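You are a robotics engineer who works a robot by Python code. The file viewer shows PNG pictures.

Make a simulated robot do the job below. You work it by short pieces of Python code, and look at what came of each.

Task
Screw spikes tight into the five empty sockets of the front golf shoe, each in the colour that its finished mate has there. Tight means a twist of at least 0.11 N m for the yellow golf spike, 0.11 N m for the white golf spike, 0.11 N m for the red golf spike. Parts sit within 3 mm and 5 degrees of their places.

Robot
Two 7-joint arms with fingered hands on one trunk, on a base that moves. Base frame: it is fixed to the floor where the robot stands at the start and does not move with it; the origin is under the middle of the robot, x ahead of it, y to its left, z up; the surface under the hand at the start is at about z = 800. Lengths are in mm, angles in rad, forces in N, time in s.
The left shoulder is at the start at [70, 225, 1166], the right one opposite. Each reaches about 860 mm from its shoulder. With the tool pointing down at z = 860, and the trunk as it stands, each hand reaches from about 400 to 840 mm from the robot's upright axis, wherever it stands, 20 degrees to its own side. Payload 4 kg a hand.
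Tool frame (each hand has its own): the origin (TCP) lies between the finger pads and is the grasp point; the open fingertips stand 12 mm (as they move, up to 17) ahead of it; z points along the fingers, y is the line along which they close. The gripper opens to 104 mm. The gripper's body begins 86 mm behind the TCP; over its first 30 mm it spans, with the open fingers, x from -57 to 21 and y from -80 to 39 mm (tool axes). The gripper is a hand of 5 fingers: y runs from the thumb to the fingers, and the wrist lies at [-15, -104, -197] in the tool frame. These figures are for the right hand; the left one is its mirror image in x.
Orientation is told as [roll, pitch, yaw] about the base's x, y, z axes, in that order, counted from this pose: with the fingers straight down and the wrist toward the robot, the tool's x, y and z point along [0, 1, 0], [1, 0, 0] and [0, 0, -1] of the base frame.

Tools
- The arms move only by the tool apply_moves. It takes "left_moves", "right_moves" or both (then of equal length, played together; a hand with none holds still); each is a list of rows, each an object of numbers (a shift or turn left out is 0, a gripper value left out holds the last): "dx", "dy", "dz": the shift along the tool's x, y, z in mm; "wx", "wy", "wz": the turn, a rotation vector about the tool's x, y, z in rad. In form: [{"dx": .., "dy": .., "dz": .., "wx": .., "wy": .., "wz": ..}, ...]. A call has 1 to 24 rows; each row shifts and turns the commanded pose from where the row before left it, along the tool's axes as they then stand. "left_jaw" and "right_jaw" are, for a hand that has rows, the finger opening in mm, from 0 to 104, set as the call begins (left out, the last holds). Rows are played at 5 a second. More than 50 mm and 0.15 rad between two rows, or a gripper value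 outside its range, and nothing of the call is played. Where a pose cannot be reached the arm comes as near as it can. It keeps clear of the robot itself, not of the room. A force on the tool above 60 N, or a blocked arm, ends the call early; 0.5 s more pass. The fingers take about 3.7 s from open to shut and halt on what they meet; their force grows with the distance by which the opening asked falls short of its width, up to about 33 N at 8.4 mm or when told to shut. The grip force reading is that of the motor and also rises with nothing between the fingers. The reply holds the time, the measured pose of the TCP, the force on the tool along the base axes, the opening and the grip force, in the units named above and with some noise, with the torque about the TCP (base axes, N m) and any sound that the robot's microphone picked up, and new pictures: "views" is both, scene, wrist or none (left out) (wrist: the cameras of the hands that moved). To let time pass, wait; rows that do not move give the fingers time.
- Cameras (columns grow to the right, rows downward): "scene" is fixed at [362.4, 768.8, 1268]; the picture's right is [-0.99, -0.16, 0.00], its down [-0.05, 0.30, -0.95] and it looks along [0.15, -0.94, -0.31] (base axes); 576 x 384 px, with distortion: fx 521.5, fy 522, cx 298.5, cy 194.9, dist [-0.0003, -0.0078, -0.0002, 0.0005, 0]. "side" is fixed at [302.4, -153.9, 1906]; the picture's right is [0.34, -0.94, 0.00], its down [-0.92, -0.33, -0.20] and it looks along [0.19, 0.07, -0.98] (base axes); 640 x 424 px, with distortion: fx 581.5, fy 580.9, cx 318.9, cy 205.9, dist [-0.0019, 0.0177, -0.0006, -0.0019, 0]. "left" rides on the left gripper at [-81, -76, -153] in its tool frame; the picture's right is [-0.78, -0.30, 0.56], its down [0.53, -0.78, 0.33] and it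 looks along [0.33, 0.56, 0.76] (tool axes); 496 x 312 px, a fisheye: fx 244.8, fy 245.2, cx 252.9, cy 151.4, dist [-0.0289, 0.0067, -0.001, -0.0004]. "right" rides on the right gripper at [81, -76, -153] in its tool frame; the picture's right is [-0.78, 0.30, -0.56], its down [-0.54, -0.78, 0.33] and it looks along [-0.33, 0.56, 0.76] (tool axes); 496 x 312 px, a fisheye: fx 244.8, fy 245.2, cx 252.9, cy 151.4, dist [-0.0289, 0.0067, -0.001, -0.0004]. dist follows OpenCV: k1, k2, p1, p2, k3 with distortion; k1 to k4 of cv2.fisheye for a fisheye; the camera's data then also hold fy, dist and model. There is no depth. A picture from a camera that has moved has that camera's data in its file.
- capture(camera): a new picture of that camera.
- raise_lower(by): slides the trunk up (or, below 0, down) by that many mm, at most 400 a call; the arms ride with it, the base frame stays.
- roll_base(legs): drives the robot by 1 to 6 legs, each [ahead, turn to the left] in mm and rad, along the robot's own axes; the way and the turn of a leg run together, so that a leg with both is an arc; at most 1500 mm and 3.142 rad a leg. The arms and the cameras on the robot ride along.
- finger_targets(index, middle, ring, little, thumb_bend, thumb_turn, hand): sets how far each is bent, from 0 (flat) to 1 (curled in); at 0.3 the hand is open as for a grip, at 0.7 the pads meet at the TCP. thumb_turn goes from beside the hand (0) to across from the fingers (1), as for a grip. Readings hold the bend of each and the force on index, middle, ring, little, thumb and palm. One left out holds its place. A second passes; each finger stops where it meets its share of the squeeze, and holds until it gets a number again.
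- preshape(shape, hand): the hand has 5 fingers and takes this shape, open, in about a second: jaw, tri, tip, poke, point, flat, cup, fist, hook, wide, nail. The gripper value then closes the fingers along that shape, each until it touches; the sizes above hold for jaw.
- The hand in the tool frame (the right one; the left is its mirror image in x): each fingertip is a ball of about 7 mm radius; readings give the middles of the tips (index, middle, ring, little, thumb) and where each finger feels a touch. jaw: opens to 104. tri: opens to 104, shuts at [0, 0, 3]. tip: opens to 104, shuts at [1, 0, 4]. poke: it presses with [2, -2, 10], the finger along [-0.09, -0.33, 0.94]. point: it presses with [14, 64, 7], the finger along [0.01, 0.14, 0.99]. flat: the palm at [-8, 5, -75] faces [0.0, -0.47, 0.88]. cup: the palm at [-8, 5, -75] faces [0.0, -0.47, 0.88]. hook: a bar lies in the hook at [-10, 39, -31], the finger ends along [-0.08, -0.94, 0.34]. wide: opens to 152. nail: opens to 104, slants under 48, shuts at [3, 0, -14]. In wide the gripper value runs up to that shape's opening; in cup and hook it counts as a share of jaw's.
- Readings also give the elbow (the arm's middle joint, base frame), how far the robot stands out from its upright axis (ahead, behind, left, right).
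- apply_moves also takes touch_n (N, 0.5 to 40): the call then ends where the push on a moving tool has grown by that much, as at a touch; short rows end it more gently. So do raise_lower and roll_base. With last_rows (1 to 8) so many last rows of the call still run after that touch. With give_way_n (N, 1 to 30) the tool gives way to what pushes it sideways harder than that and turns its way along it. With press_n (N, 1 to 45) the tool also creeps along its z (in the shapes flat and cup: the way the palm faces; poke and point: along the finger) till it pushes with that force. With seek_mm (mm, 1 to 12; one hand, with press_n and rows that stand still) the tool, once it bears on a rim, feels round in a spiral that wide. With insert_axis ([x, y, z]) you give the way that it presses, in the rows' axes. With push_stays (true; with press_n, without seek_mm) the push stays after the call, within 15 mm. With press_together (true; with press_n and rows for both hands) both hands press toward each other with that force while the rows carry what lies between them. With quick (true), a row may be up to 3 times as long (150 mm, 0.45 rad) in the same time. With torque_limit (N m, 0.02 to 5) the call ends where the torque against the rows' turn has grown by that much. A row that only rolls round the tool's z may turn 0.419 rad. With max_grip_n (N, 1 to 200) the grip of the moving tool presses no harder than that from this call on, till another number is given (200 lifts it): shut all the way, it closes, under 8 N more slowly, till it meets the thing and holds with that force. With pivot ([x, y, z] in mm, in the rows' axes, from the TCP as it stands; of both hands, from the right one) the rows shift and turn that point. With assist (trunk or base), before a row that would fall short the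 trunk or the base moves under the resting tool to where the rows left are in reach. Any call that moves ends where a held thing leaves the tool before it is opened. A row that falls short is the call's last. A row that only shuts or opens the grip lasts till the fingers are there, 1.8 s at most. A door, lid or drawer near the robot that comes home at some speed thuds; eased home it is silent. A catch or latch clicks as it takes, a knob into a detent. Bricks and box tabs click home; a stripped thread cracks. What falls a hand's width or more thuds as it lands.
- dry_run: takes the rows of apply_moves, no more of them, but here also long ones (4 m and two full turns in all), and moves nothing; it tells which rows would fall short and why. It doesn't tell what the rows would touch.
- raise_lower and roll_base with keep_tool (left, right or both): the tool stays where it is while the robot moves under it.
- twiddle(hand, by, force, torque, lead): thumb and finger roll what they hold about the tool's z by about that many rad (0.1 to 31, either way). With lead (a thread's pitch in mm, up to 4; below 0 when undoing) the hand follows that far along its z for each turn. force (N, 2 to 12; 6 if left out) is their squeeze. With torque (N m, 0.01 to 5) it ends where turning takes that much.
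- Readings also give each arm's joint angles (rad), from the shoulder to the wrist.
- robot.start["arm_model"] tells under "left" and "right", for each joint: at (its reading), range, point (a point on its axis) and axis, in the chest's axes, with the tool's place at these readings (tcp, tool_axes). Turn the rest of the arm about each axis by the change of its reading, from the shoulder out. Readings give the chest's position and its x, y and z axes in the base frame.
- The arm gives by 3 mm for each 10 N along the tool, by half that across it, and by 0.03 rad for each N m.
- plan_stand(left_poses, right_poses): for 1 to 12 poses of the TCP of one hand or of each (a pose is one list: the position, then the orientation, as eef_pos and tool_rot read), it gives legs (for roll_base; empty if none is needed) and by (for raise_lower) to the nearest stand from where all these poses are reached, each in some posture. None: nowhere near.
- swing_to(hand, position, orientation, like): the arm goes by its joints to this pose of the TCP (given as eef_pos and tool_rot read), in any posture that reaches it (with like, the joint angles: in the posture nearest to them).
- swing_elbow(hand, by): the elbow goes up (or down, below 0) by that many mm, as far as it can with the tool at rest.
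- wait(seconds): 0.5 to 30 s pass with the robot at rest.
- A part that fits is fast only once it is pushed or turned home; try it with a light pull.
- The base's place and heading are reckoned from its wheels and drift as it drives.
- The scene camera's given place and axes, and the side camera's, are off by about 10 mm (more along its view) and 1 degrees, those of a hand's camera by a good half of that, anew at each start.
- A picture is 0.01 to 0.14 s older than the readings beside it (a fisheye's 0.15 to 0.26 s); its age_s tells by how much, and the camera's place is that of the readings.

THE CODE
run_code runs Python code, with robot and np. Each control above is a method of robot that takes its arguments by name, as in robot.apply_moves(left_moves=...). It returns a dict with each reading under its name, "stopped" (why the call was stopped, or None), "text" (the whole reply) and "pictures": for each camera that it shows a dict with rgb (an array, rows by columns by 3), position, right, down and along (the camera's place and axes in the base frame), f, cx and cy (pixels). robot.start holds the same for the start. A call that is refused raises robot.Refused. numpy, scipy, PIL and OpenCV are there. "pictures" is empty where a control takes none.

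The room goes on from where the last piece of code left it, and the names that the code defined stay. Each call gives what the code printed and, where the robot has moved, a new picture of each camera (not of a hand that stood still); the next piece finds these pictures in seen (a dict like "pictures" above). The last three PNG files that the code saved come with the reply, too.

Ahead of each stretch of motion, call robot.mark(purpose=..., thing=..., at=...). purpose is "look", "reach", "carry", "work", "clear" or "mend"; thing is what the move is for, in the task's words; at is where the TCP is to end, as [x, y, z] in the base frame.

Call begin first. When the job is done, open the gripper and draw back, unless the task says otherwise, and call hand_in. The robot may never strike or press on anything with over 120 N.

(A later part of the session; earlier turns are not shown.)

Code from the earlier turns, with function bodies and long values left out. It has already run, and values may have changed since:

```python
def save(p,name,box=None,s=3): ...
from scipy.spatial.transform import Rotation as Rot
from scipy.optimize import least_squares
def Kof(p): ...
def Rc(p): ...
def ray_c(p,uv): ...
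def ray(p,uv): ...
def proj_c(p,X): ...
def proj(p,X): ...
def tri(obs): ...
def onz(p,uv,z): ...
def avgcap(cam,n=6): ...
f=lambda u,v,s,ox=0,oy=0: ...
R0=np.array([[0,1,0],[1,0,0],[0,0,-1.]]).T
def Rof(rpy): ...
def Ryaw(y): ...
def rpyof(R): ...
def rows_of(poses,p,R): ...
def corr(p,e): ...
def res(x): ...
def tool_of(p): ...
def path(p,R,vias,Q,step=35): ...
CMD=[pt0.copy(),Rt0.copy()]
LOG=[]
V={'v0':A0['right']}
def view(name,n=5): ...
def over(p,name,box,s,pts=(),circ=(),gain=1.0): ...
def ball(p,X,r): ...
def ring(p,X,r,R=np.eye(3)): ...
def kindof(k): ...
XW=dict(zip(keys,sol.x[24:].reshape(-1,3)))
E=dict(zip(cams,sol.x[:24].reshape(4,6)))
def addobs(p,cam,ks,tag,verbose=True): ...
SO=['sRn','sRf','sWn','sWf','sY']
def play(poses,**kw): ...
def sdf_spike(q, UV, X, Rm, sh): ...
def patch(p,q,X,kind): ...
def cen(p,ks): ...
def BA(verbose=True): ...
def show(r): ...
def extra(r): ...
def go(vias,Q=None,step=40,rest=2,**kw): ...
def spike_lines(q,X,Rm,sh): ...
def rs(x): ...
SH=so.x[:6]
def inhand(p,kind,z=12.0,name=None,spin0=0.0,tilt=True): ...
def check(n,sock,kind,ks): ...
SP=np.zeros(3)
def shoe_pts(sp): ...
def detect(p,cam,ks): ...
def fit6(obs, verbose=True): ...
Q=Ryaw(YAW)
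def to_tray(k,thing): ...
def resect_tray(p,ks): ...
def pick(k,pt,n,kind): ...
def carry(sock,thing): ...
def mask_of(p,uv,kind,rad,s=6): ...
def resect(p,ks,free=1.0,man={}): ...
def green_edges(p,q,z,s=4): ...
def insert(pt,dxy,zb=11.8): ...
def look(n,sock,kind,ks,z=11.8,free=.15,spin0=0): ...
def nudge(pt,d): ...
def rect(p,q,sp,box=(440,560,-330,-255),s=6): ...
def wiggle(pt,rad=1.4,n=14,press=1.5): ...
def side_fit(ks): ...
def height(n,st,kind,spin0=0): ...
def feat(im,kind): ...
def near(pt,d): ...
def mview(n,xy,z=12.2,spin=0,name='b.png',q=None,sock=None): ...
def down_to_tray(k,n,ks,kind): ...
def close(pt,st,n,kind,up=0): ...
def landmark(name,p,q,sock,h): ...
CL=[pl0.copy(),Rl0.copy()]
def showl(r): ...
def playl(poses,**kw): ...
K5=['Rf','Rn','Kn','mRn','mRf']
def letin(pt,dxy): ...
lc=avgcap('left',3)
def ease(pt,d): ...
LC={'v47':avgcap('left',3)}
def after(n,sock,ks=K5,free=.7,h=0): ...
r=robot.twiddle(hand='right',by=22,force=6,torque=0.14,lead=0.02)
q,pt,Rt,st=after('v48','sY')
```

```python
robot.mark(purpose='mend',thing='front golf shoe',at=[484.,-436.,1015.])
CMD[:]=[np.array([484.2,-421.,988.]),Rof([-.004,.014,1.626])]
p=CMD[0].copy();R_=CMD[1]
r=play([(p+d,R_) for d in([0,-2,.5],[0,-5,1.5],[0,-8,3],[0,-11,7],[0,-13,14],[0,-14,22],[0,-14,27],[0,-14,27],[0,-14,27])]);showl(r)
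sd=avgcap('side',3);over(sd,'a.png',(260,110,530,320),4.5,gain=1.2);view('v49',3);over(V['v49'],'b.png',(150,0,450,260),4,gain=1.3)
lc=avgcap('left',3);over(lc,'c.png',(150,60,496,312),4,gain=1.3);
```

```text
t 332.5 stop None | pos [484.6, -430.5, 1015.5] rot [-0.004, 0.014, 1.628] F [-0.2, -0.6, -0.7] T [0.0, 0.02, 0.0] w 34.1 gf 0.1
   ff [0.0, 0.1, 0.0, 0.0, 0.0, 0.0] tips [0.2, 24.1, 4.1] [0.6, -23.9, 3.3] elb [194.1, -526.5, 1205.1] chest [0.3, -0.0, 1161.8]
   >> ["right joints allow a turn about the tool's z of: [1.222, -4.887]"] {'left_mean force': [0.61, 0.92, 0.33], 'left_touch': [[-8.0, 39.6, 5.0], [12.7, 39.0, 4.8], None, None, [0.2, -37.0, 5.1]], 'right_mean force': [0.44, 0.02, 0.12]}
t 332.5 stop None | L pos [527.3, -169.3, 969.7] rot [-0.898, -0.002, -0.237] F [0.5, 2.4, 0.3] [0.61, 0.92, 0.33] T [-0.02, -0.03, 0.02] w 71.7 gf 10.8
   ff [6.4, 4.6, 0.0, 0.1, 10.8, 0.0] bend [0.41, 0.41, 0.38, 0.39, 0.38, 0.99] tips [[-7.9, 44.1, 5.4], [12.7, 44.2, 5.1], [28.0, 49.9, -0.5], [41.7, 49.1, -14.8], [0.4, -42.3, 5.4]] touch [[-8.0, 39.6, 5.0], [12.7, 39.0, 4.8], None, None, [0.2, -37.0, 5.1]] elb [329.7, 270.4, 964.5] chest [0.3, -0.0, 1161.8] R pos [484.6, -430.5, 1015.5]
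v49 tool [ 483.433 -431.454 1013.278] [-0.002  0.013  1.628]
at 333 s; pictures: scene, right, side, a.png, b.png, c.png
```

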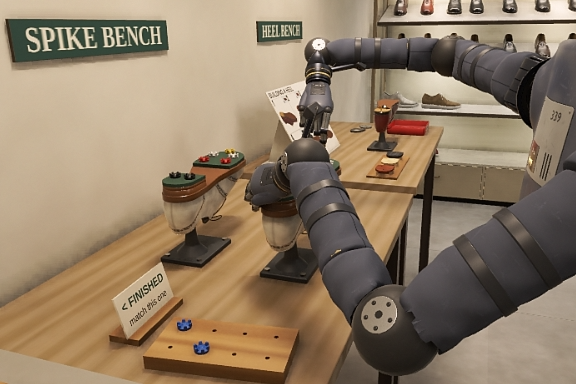

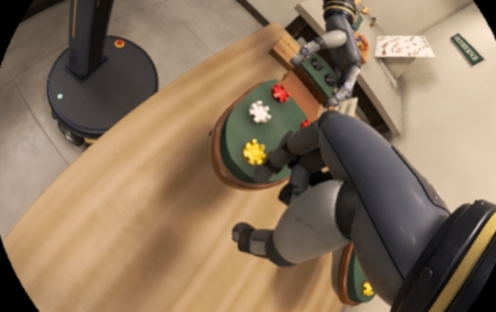

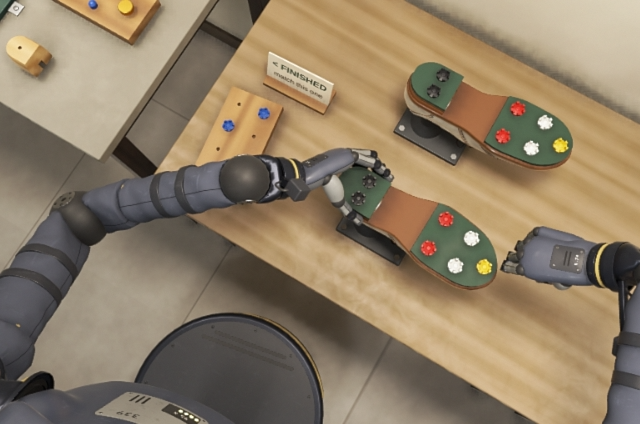

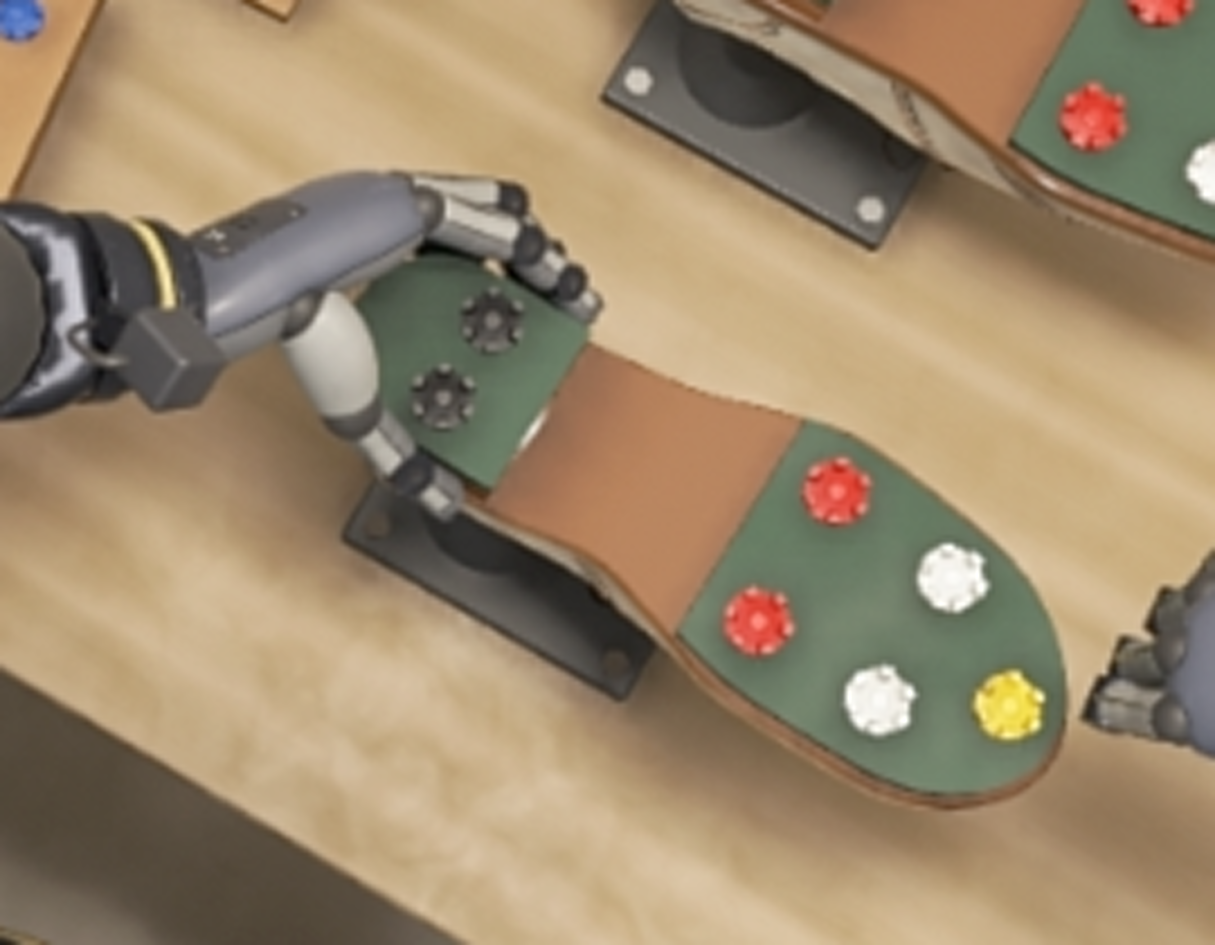

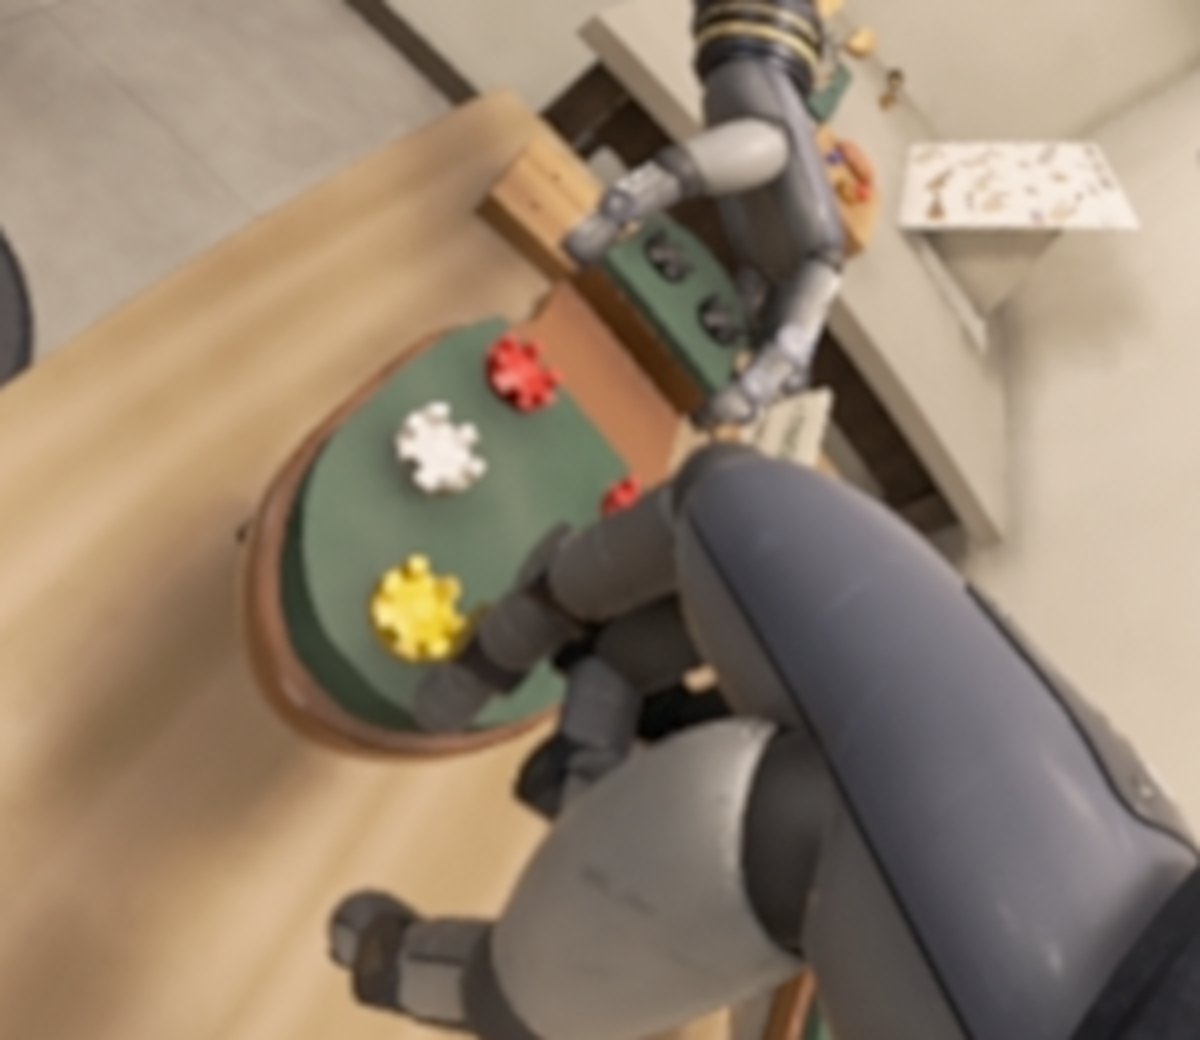

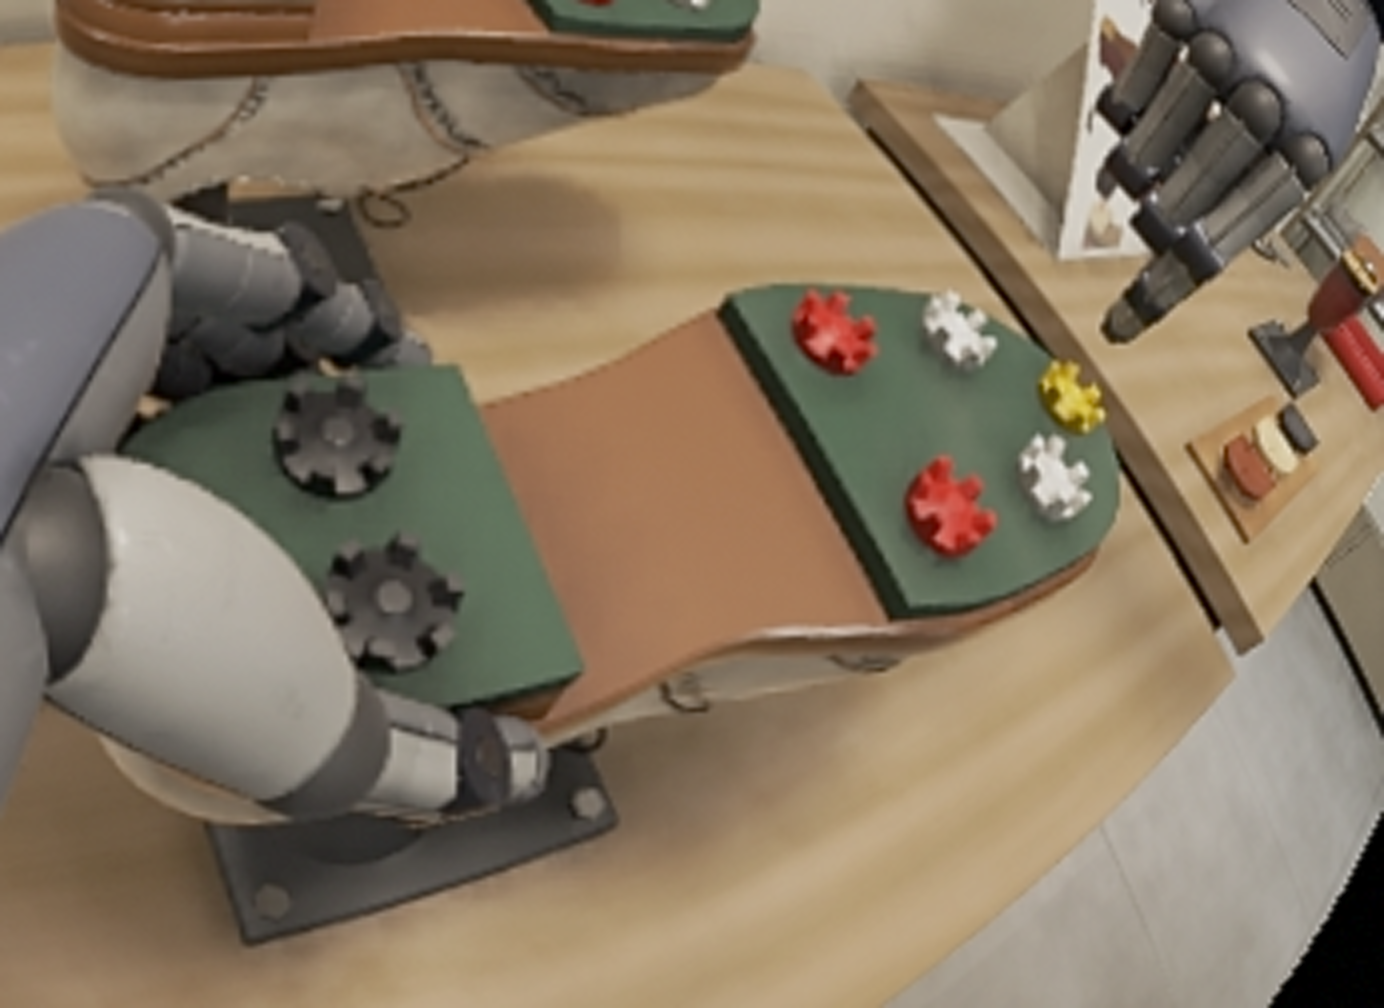

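```python
print(r['right_joint angles'])
SP[:]=[6.5,16,-.04];XW.update(shoe_pts(SP));side_fit(['Kf','Kn','Rf','Rn']);side_fit(['Kf','Kn','Rf','Rn'])
d=np.r_[np.array([1.5,1.5])-SP[:2],0];print(d)
QL2=Rof([-.9,0,-.225])
robot.mark(purpose='mend',thing='front golf shoe',at=(CL[0]+d).tolist())
ps=path(CL[0],CL[1],[CL[0]+d],QL2,step=3.5)
r=playl(ps+[ps[-1]]*2,touch_n=6)
side_fit_ok=True
SP[:2]=[1.5,1.5];XW.update(shoe_pts(SP));side_fit(['Kf','Kn','Rf','Rn']);side_fit(['Kf','Kn','Rf','Rn'])
for k in SO:print(k,XW[k])
```

```text
[1.957, 1.218, -1.948, 1.292, -0.81, 1.592, 1.578]
side fit [ 5.918 16.075 -0.035] [ 1.1  2.4  3.9 -0.6 -0.7 -1.3 -0.6  0.9]
side fit [ 5.879 16.084 -0.035] [ 1.   2.4  3.9 -0.6 -0.7 -1.3 -0.6  0.9]
[ -4.379 -14.584   0.   ]
t 334.3 stop None | L pos [523.4, -182.0, 968.8] rot [-0.897, -0.006, -0.229] F [0.6, 1.1, -0.1] [0.45, 0.93, 0.11] T [0.03, -0.09, 0.01] w 71.7 gf 10.7
   ff [6.4, 4.6, 0.0, 0.0, 11.0, 0.0] bend [0.41, 0.41, 0.38, 0.39, 0.38, 0.99] tips [[-7.9, 44.1, 5.4], [12.7, 44.2, 5.1], [28.0, 49.9, -0.5], [41.7, 49.1, -14.8], [0.4, -42.3, 5.4]] touch [[-8.7, 39.2, 5.0], [12.8, 38.7, 4.7], None, None, [0.4, -37.4, 4.5]] elb [331.5, 254.5, 960.4] chest [0.2, -0.1, 1161.8] R pos [484.5, -430.5, 1015.3]
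side fit [ 0.724  1.65  -0.027] [ 0.4  2.9  2.7 -0.9  0.1 -1.  -0.9  0.5]
side fit [ 0.808  1.635 -0.028] [ 0.5  2.9  2.5 -0.6  0.3 -1.  -1.1  0.4]
sRn [ 470.984 -296.951  982.267]
sRf [ 525.573 -308.95   982.28 ]
sWn [ 458.971 -345.888  982.29 ]
sWf [ 509.81  -356.836  982.256]
sY [ 473.158 -389.632  982.285]
at 334 s; pictures: scene, left, side
```

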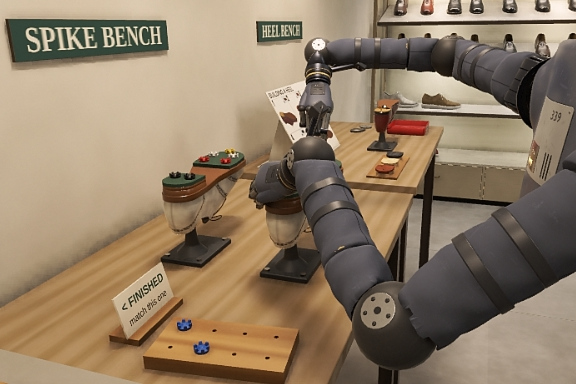

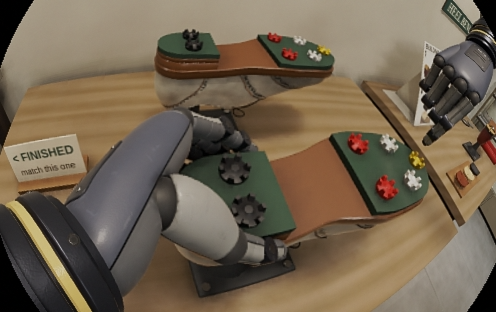

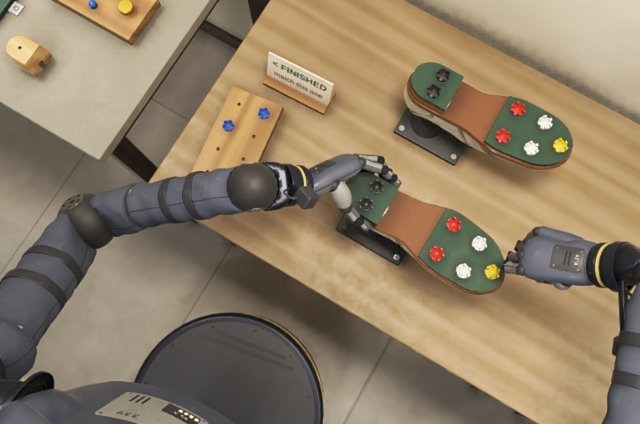

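```python
CMD[:]=[np.array([484.2,-431.,1015.]),Rof([-.003,.016,1.627])]
Y2=1.6;Q=Ryaw(Y2)
ps=[]
for k in('sY','sWn','sWf','sRf','sRn'):
    t=XW[k]+[0,0,12.5];ps+=[(t,Q),(t,Ryaw(.8)),(t+[0,0,20],Q)]
print(robot.dry_run(right_moves=rows_of(ps,*CMD))['text'])
t=np.r_[(XW['sY']-Q@[0,-.8,0])[:2],1003.]
robot.mark(purpose='reach',thing='yellow golf spike',at=[float(t[0]),float(t[1]),994.7])
r=go([t+[1,-6,10],t],Q,step=11,rest=2,right_jaw=30)
view('v50',3);q,pt,Rt=resect(V['v50'],['Rn'],.05);st=Rt.T@(XW['sY']-pt);print(st)
mview('v50',st,z=st[2],q=q);over(V['v50'],'a.png',(130,0,430,280),4,gain=1.3);
```

```text
every row is in reach
right fingertips at the last pose, as now bent (base frame): [[470.0, -275.0, 1011.0], [480.0, -302.0, 1062.0], [496.0, -304.0, 1070.0], [508.0, -305.0, 1077.0], [471.0, -322.0, 1012.0]]
t 336.2 stop None | pos [472.1, -388.1, 1003.6] rot [0.003, -0.003, 1.607] F [-0.1, -0.7, -0.8] T [0.03, -0.03, 0.01] w 30.6 gf 0.0
   ff [0.0, 0.1, 0.0, 0.1, 0.1, 0.0] tips [0.0, 21.7, 3.5] [0.6, -22.9, 3.0] elb [183.8, -531.8, 1196.8] chest [0.2, -0.1, 1161.8]
   >> ["right joints allow a turn about the tool's z of: [1.047, -4.887]"] {'left_mean force': [0.32, 1.49, 0.18], 'left_touch': [[-9.0, 39.6, 4.7], [13.1, 39.2, 5.1], None, None, [0.1, -36.7, 5.8]], 'right_mean force': [0.16, 0.5, 0.24]}
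v50 tool [ 473.611 -388.866 1002.323] [ 0.002 -0.001  1.607]
resect: res [-0.01 -0.04] tool [ 472.052 -387.424 1002.893] [ 0.003 -0.002  1.607] minus cmd [-1.083  1.409 -0.107] shoe [ 0.81   1.633 -0.028]
[-1.08  -2.28  20.601]
at 336 s; pictures: scene, right, side, b.png, a.png
```

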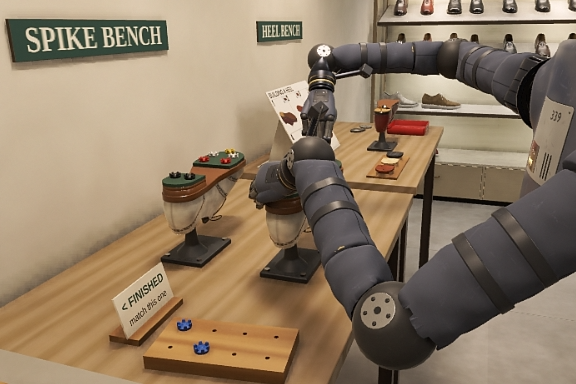

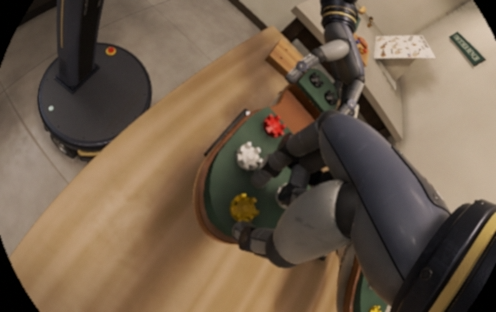

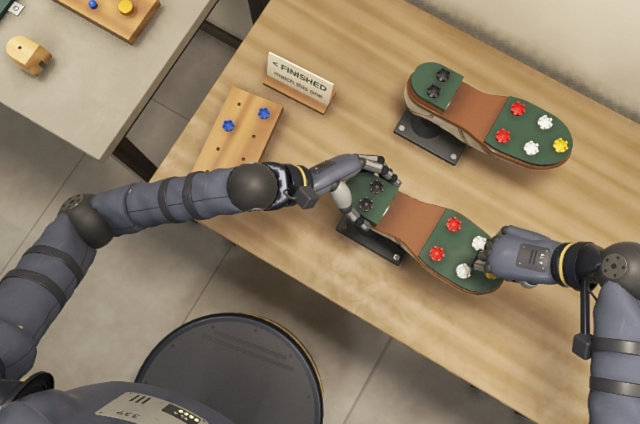

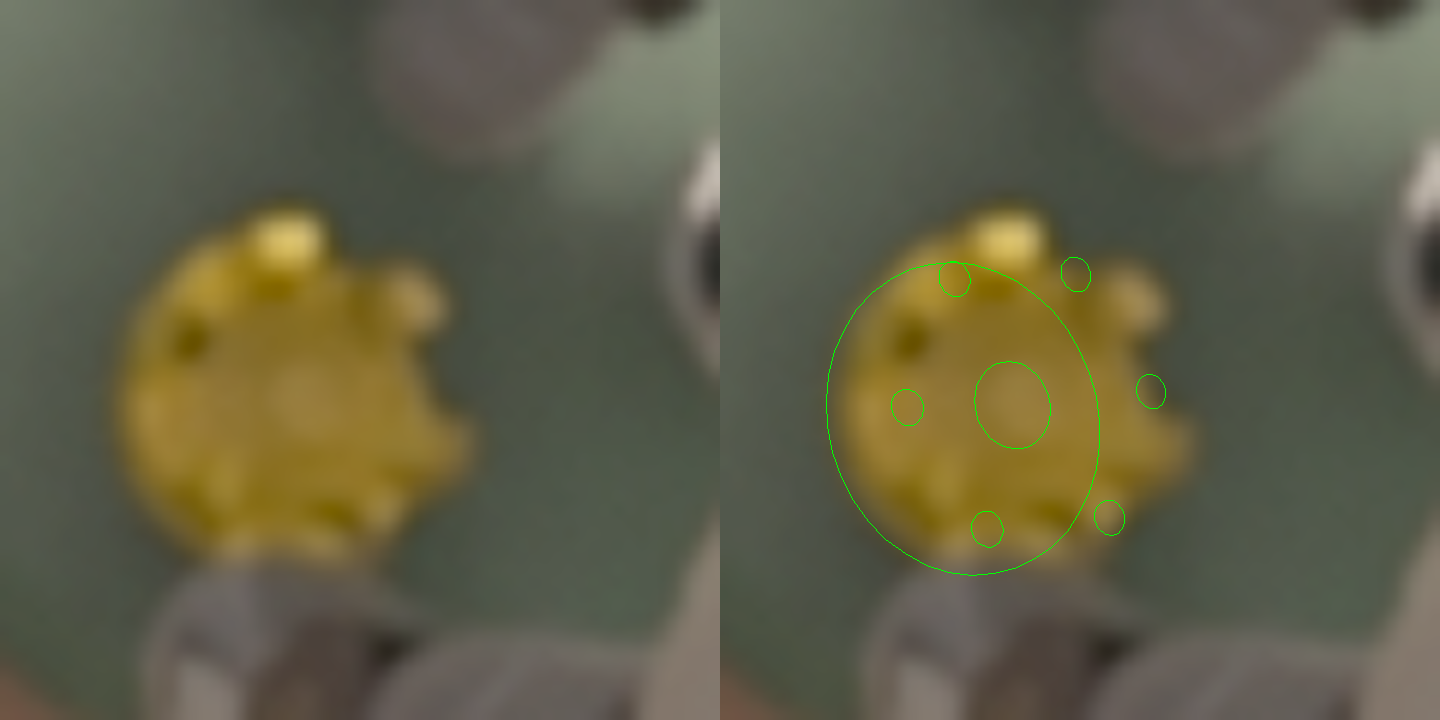

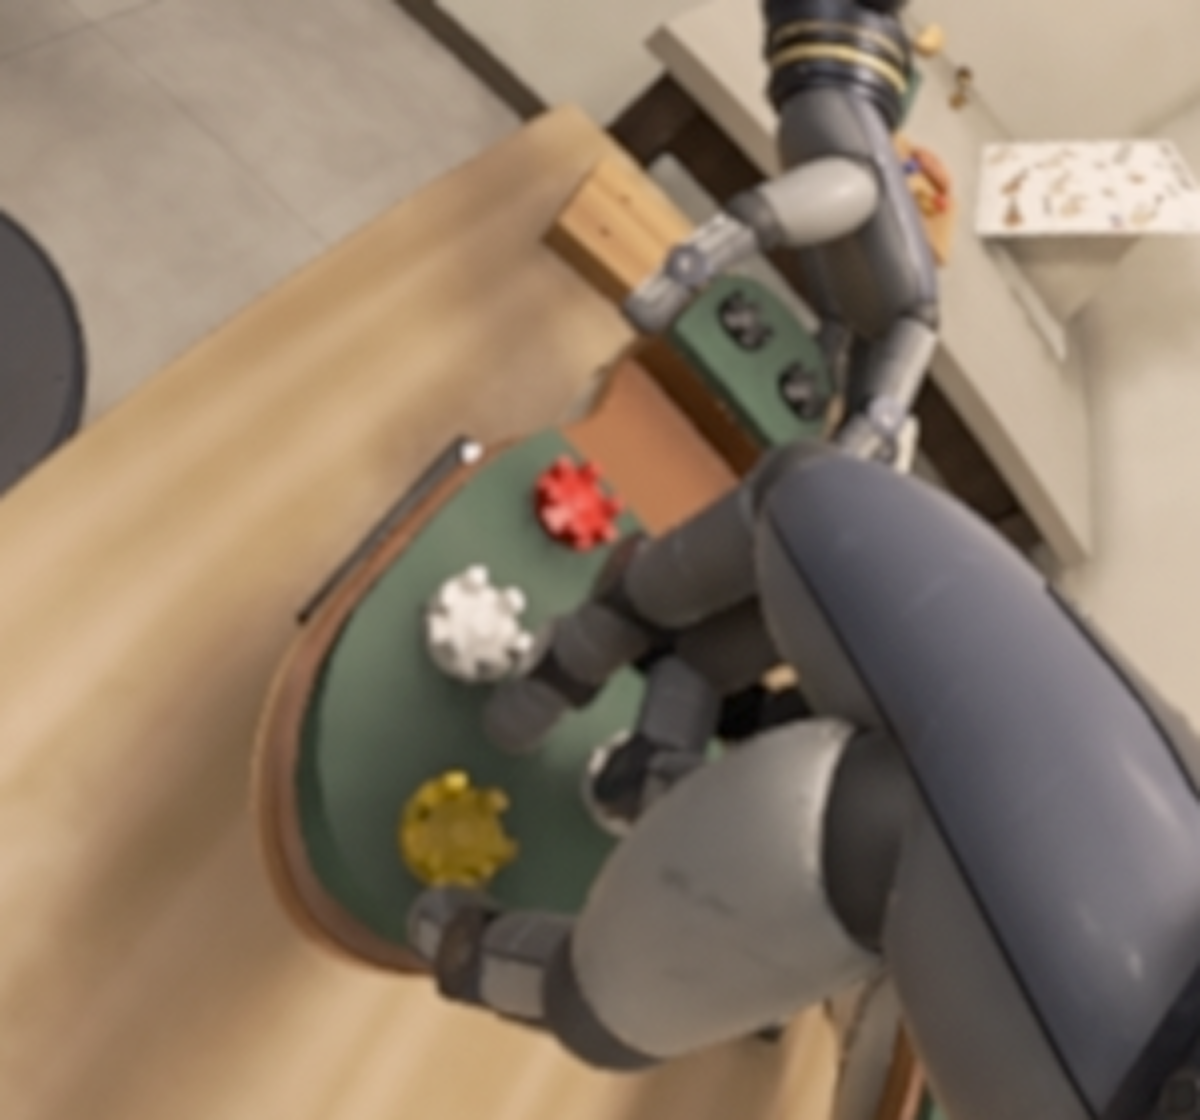

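```python
def feat(im,kind):
    R_,G,B=im.astype(np.float32).clip(1,255).transpose(2,0,1)
    return {'R':(R_-1.35*G)/(R_+40),'B':(B-.5*R_)/(B+60),'W':B/R_,'Y':(G-.4*R_-.8*B)/(R_+40),'w':R_+B,'b':B,'y':(R_-B)/(R_+40),'r':(R_-G)/(R_+120),'v':R_-.6*G}[kind]
def where(n,kind,z,r=None,xy0=(0,-1),name='b.png'):
    p=V[n];q=corr(p,E['right']);pt,Rt=tool_of(p);UV,al=patch(p,q,pt+Rt@[xy0[0],xy0[1],z-4.5],kind)
    tips=(r or LOG[-1])['right_fingertips'];keep=np.ones(len(UV),bool)
    for tp,rr_ in((tips[4],10.5),(np.add(tips[4],[0,-3,-11]),11),(tips[0],8.5)): keep&=np.linalg.norm(UV-proj(q,pt+Rt@tp)[0],axis=1)>rr_
    keep&=np.linalg.norm(UV-proj(q,pt+Rt@[xy0[0],xy0[1],z-4.5])[0],axis=1)<18
    UV,al=UV[keep],al[keep];best=None
    for s0 in(0,.35,.7):
        fr=lambda x:1/(1+np.exp(sdf_spike(q,UV,pt+Rt@[x[0],x[1],z],Rt@R0.T@Rot.from_euler('z',x[2]).as_matrix(),SH)/.5))-al
        s=least_squares(fr,[xy0[0],xy0[1],s0],x_scale=[1,1,.1])
        if best is None or s.cost<best.cost:best=s
    x=best.x;print(n,'spike at',x[:2],'spin in tool',round(x[2]%(np.pi/3),3),'in base',round((x[2]+rpyof(Rt)[2])%(np.pi/3),3),'cost',round(best.cost,1))
    mview(n,x,z=z,spin=x[2],name=name);return x
def touch_down(dxy,z0):
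    p=CMD[0].copy();R_=CMD[1];D=z0-12.6
    zs=list(np.linspace(0,D-1.8,4)[1:])+list(np.arange(D-1.1,D+4.5,.6))
    r=play([(p+R_@[dxy[0],dxy[1],z],R_) for z in zs],touch_n=2);CMD[0][2]=994.6;return r
where('v50','y',20.6)
r=touch_down((-1.6,-.2),20.6)
view('v51',3);x=where('v51','y',12.3)
LC['v51']=avgcap('left',3);over(LC['v51'],'c.png',(370,110,470,200),10,gain=1.5);
```

```text
v50 spike at [-1.641 -0.814] spin in tool 0.566 in base 0.078 cost 8.5
t 338.4 stop stopped in row 9 (right hand): the force on the tool changed by as much as was asked; the commanded pose now lies on the row's line, as far along as the tool got | pos [474.5, -389.5, 994.3] rot [0.003, -0.003, 1.607] F [-0.1, 0.1, 0.0] T [0.02, 0.0, 0.0] w 30.3 gf 0.1
   ff [0.8, 0.0, 0.1, 0.0, 0.1, 0.0] tips [0.0, 21.7, 3.5] [0.6, -22.9, 3.0] elb [183.7, -531.0, 1196.4] chest [0.1, -0.1, 1161.8]
   >> ["right joints allow a turn about the tool's z of: [1.047, -4.887]", "stopped in row 9 (right hand): the force on the tool changed by as much as was asked; the commanded pose now lies on the row's line, as far along as the tool got"] {'left_touch': [[-8.6, 39.9, 5.3], [12.2, 39.6, 5.5], None, None, [0.3, -37.0, 4.5]], 'right_touch': [[3.4, 23.2, 12.0], None, None, None, None]}
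v51 tool [ 475.3   -389.631  993.141] [ 0.001 -0.003  1.607]
v51 spike at [-0.326 -0.596] spin in tool 0.614 in base 0.127 cost 13.5
at 338 s; pictures: scene, right, side, b.png, c.png
```

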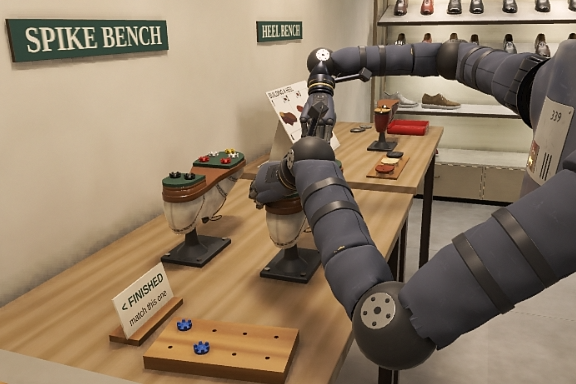

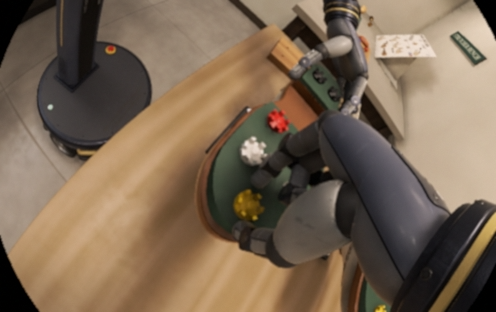

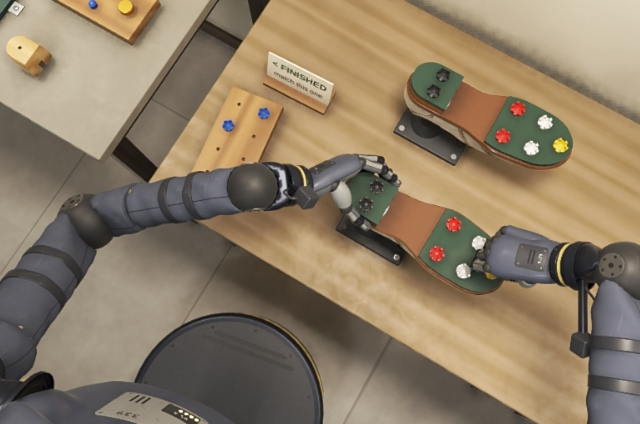

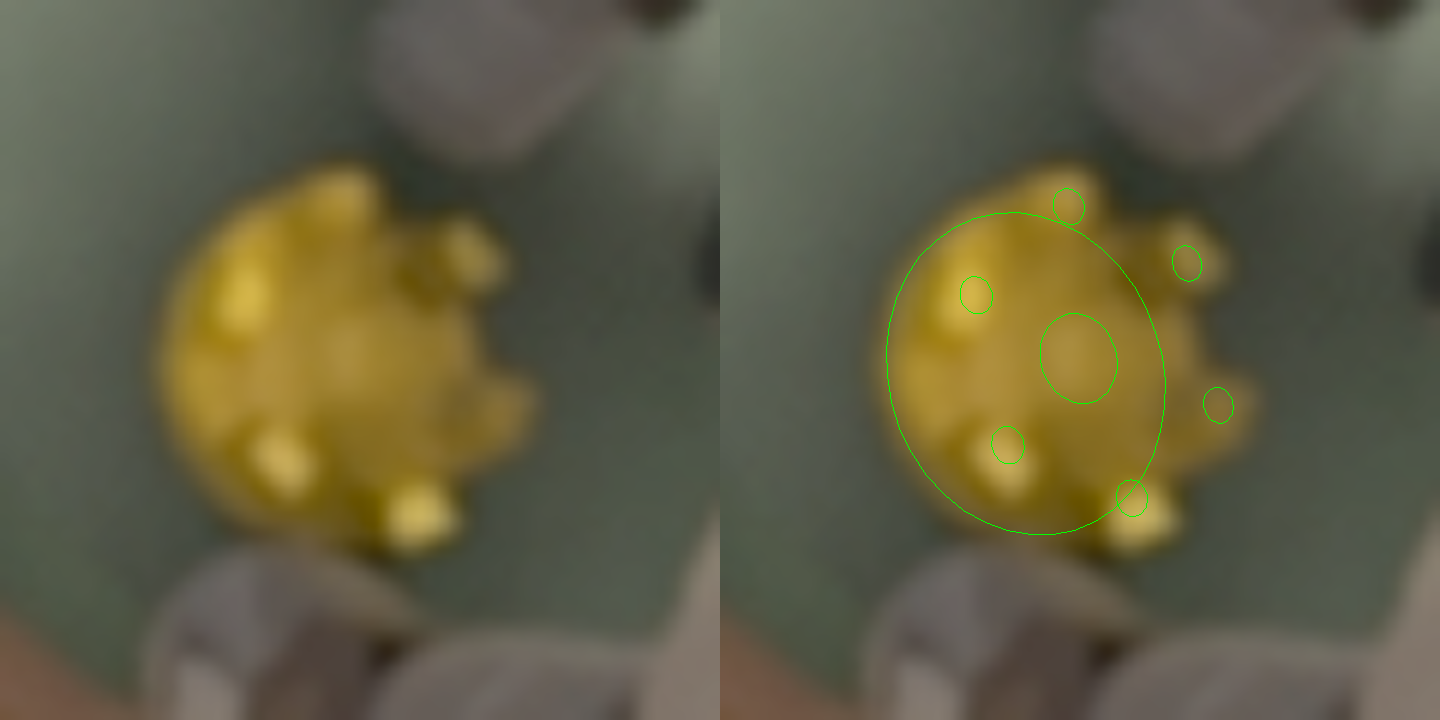

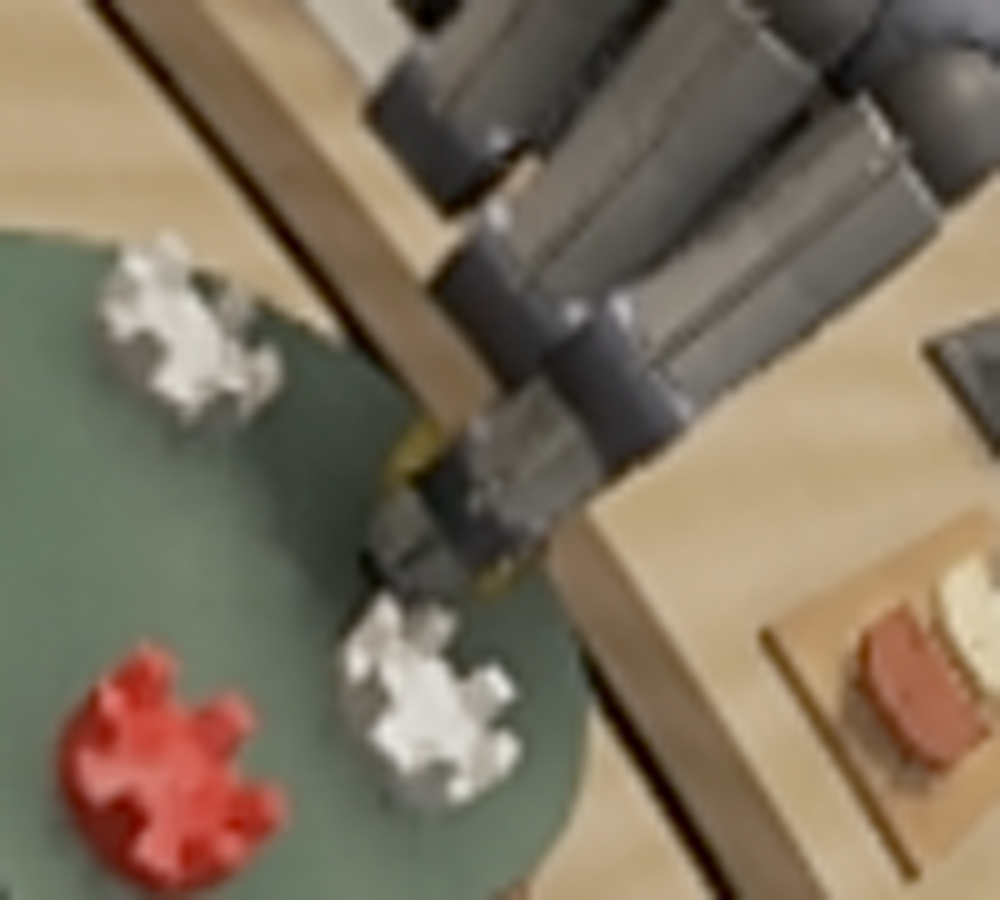

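```python
def tshow(r):
    print('t',r['clock'],'|',r['stopped'],'| pos',r['right_eef_pos'],'yaw',r['right_tool_rot'][2],'F',r.get('right_mean force',r['right_force']),'T',r['right_wrist_torque'],'w',r['right_gripper_width'],'gf',r['right_gripper_force'])
    tc=r.get('right_touch') or [None]*5
    print('    ff',r['right_finger forces'][0],r['right_finger forces'][4],'tips',r['right_fingertips'][0],r['right_fingertips'][4],'touch',tc[0],tc[4],'| L F',r.get('left_mean force',r['left_force']),'T',r['left_wrist_torque'],[l for l in r['text'].split('\n') if 'sound' in l or 'crack' in l or 'click' in l or 'rolled' in l or 'strokes' in l])
def grip(n=14):
    r=robot.apply_moves(right_moves=[{}]*7,right_jaw=0,max_grip_n=n);LOG.append(r);tshow(r);return r
def turn(step,n,lim,**kw):
    r=robot.apply_moves(right_moves=[{'wz':step}]*n,torque_limit=lim,pivot=[-.3,-.8,0],**kw);LOG.append(r);tshow(r);return r
robot.mark(purpose='work',thing='yellow golf spike',at=[474.8,-389.5,994.3])
r=grip(14)
if r['right_gripper_width']>13:
    r=turn(.03,14,.15)
    r2=robot.wait(seconds=.5);tshow(r2)
view('v52',3);x=where('v52','y',12.3)
```

```text
t 340.8 | None | pos [474.5, -389.7, 994.2] yaw 1.607 F [0.21, 0.21, 0.83] T [0.04, 0.01, -0.05] w 17.5 gf 14.8
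    ff 13.4 12.6 tips [-0.2, 14.1, 3.9] [-0.1, -18.4, 3.0] touch [1.1, 10.2, 3.6] [0.5, -13.0, 2.5] | L F [-0.01, -0.07, 0.06] T [-0.01, -0.08, 0.01] []
t 344.4 | stopped in row 11 (right hand): the torque grew by the amount asked; the commanded pose is now the measured one | pos [474.4, -389.9, 994.2] yaw 1.308 F [0.6, 0.4, 1.9] T [-0.02, 0.0, 0.17] w 16.1 gf 14.2
    ff 14.8 13.5 tips [1.1, 14.3, 3.6] [-1.9, -16.3, 2.7] touch [-0.3, 9.5, 3.8] [-1.1, -11.6, 2.8] | L F [0.2, -1.9, 1.0] T [-0.04, -0.1, 0.02] []
t 344.9 | None | pos [474.2, -389.8, 994.3] yaw 1.31 F [-0.18, 0.82, 0.98] T [0.02, -0.02, 0.17] w 15.3 gf 14.1
    ff 14.2 13.5 tips [1.1, 14.3, 3.6] [-1.9, -17.1, 2.5] touch [0.3, 10.5, 3.7] [-1.2, -11.6, 3.2] | L F [0.76, -0.78, -0.26] T [0.01, -0.05, -0.03] []
v52 tool [ 473.835 -390.201  993.465] [ 0.006 -0.003  1.31 ]
v52 spike at [-0.843 -0.931] spin in tool 0.849 in base 0.065 cost 7.3
at 345 s; pictures: scene, right, side, b.png
```

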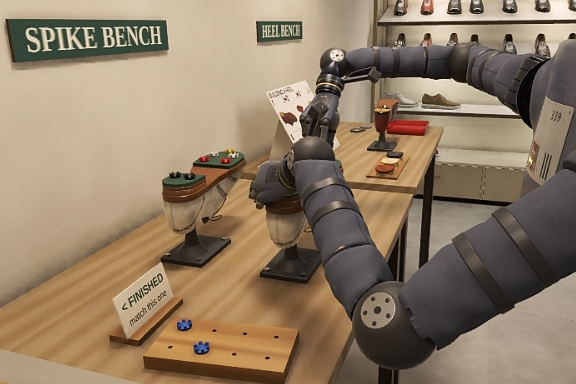

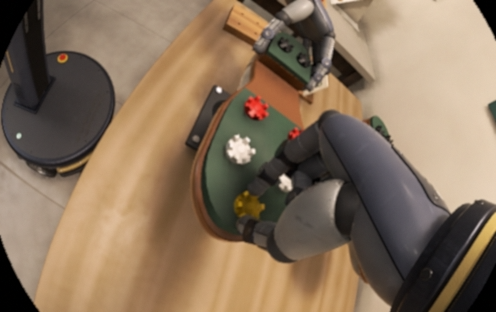

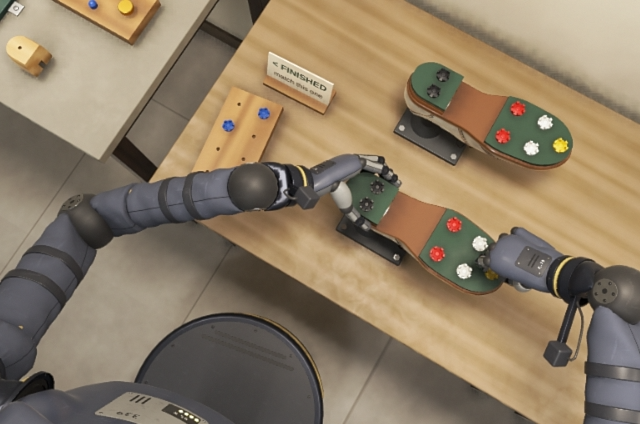

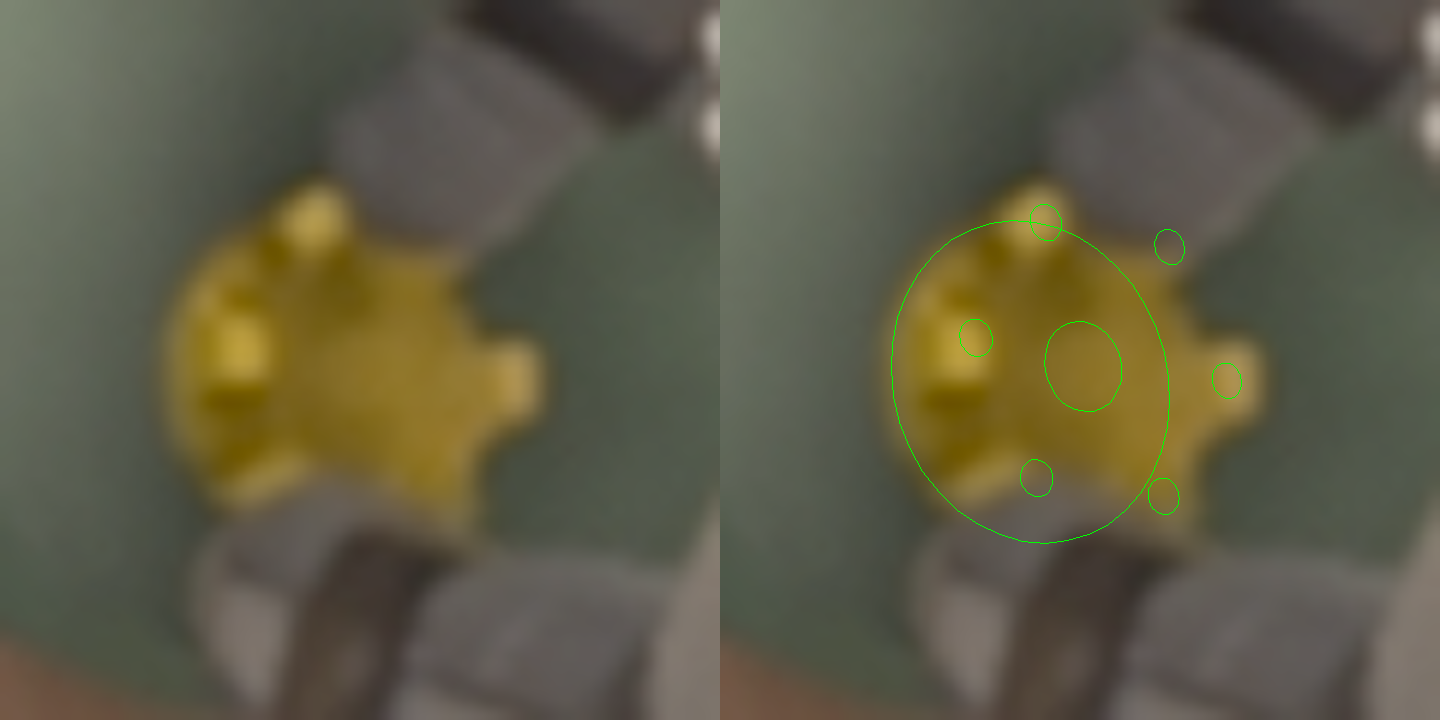

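```python
OFF=np.array([1.2,-.7,0])
def sync(r,n):
    pc,Rc_=tool_of(V[n]);rot=(np.array(r['right_tool_rot'])+rpyof(Rc_))/2-[.002,-.003,.007]
    CMD[:]=[(pc+np.array(r['right_eef_pos']))/2+[0,0,.5],Rof(rot)]
def step_to(sock,thing,hz=1005.):
    p=CMD[0].copy();R_=CMD[1];t=np.r_[(XW[sock]+OFF-Q@[-.3,-.8,0])[:2],hz]
    robot.mark(purpose='reach',thing=thing,at=[float(t[0]),float(t[1]),994.5])
    ps=[(p,R_),(p,R_),(p+[0,0,1],R_),(p+[0,0,6],R_),(p+[0,0,13],R_)]
    ps+=path(ps[-1][0],R_,[np.r_[(p[:2]+t[:2])/2,1013],t],Q,step=16)
    return play(ps+[ps[-1]]*2,right_jaw=30)
sync(r2,'v52');r=step_to('sWn','white golf spike')
view('v53',3);x=where('v53','v',1005-982.3-2.3)
over(V['v53'],'a.png',(130,0,430,312),3.5,gain=1.3);
```

```text
t 348.2 stop None | pos [460.2, -344.8, 1004.4] rot [0.002, 0.001, 1.602] F [-0.5, -0.8, 0.5] T [0.02, 0.0, -0.01] w 31.9 gf 0.0
   ff [0.1, 0.0, 0.1, 0.0, 0.0, 0.1] tips [0.0, 22.9, 3.6] [-0.7, -23.3, 3.1] elb [183.3, -534.0, 1194.7] chest [0.1, -0.3, 1161.8]
   >> ["right joints allow a turn about the tool's z of: [0.873, -5.061]"] {'left_mean force': [0.04, -0.14, -0.13], 'left_touch': [[-9.0, 40.4, 5.5], [11.6, 38.9, 5.7], None, None, [-0.5, -36.3, 5.1]], 'right_mean force': [0.42, -0.15, 0.45]}
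v53 tool [ 459.695 -345.521 1003.933] [0.001 0.    1.602]
v53 spike at [ 0.166 -1.786] spin in tool 0.56 in base 0.068 cost 9.9
at 348 s; pictures: scene, right, side, b.png, a.png
```

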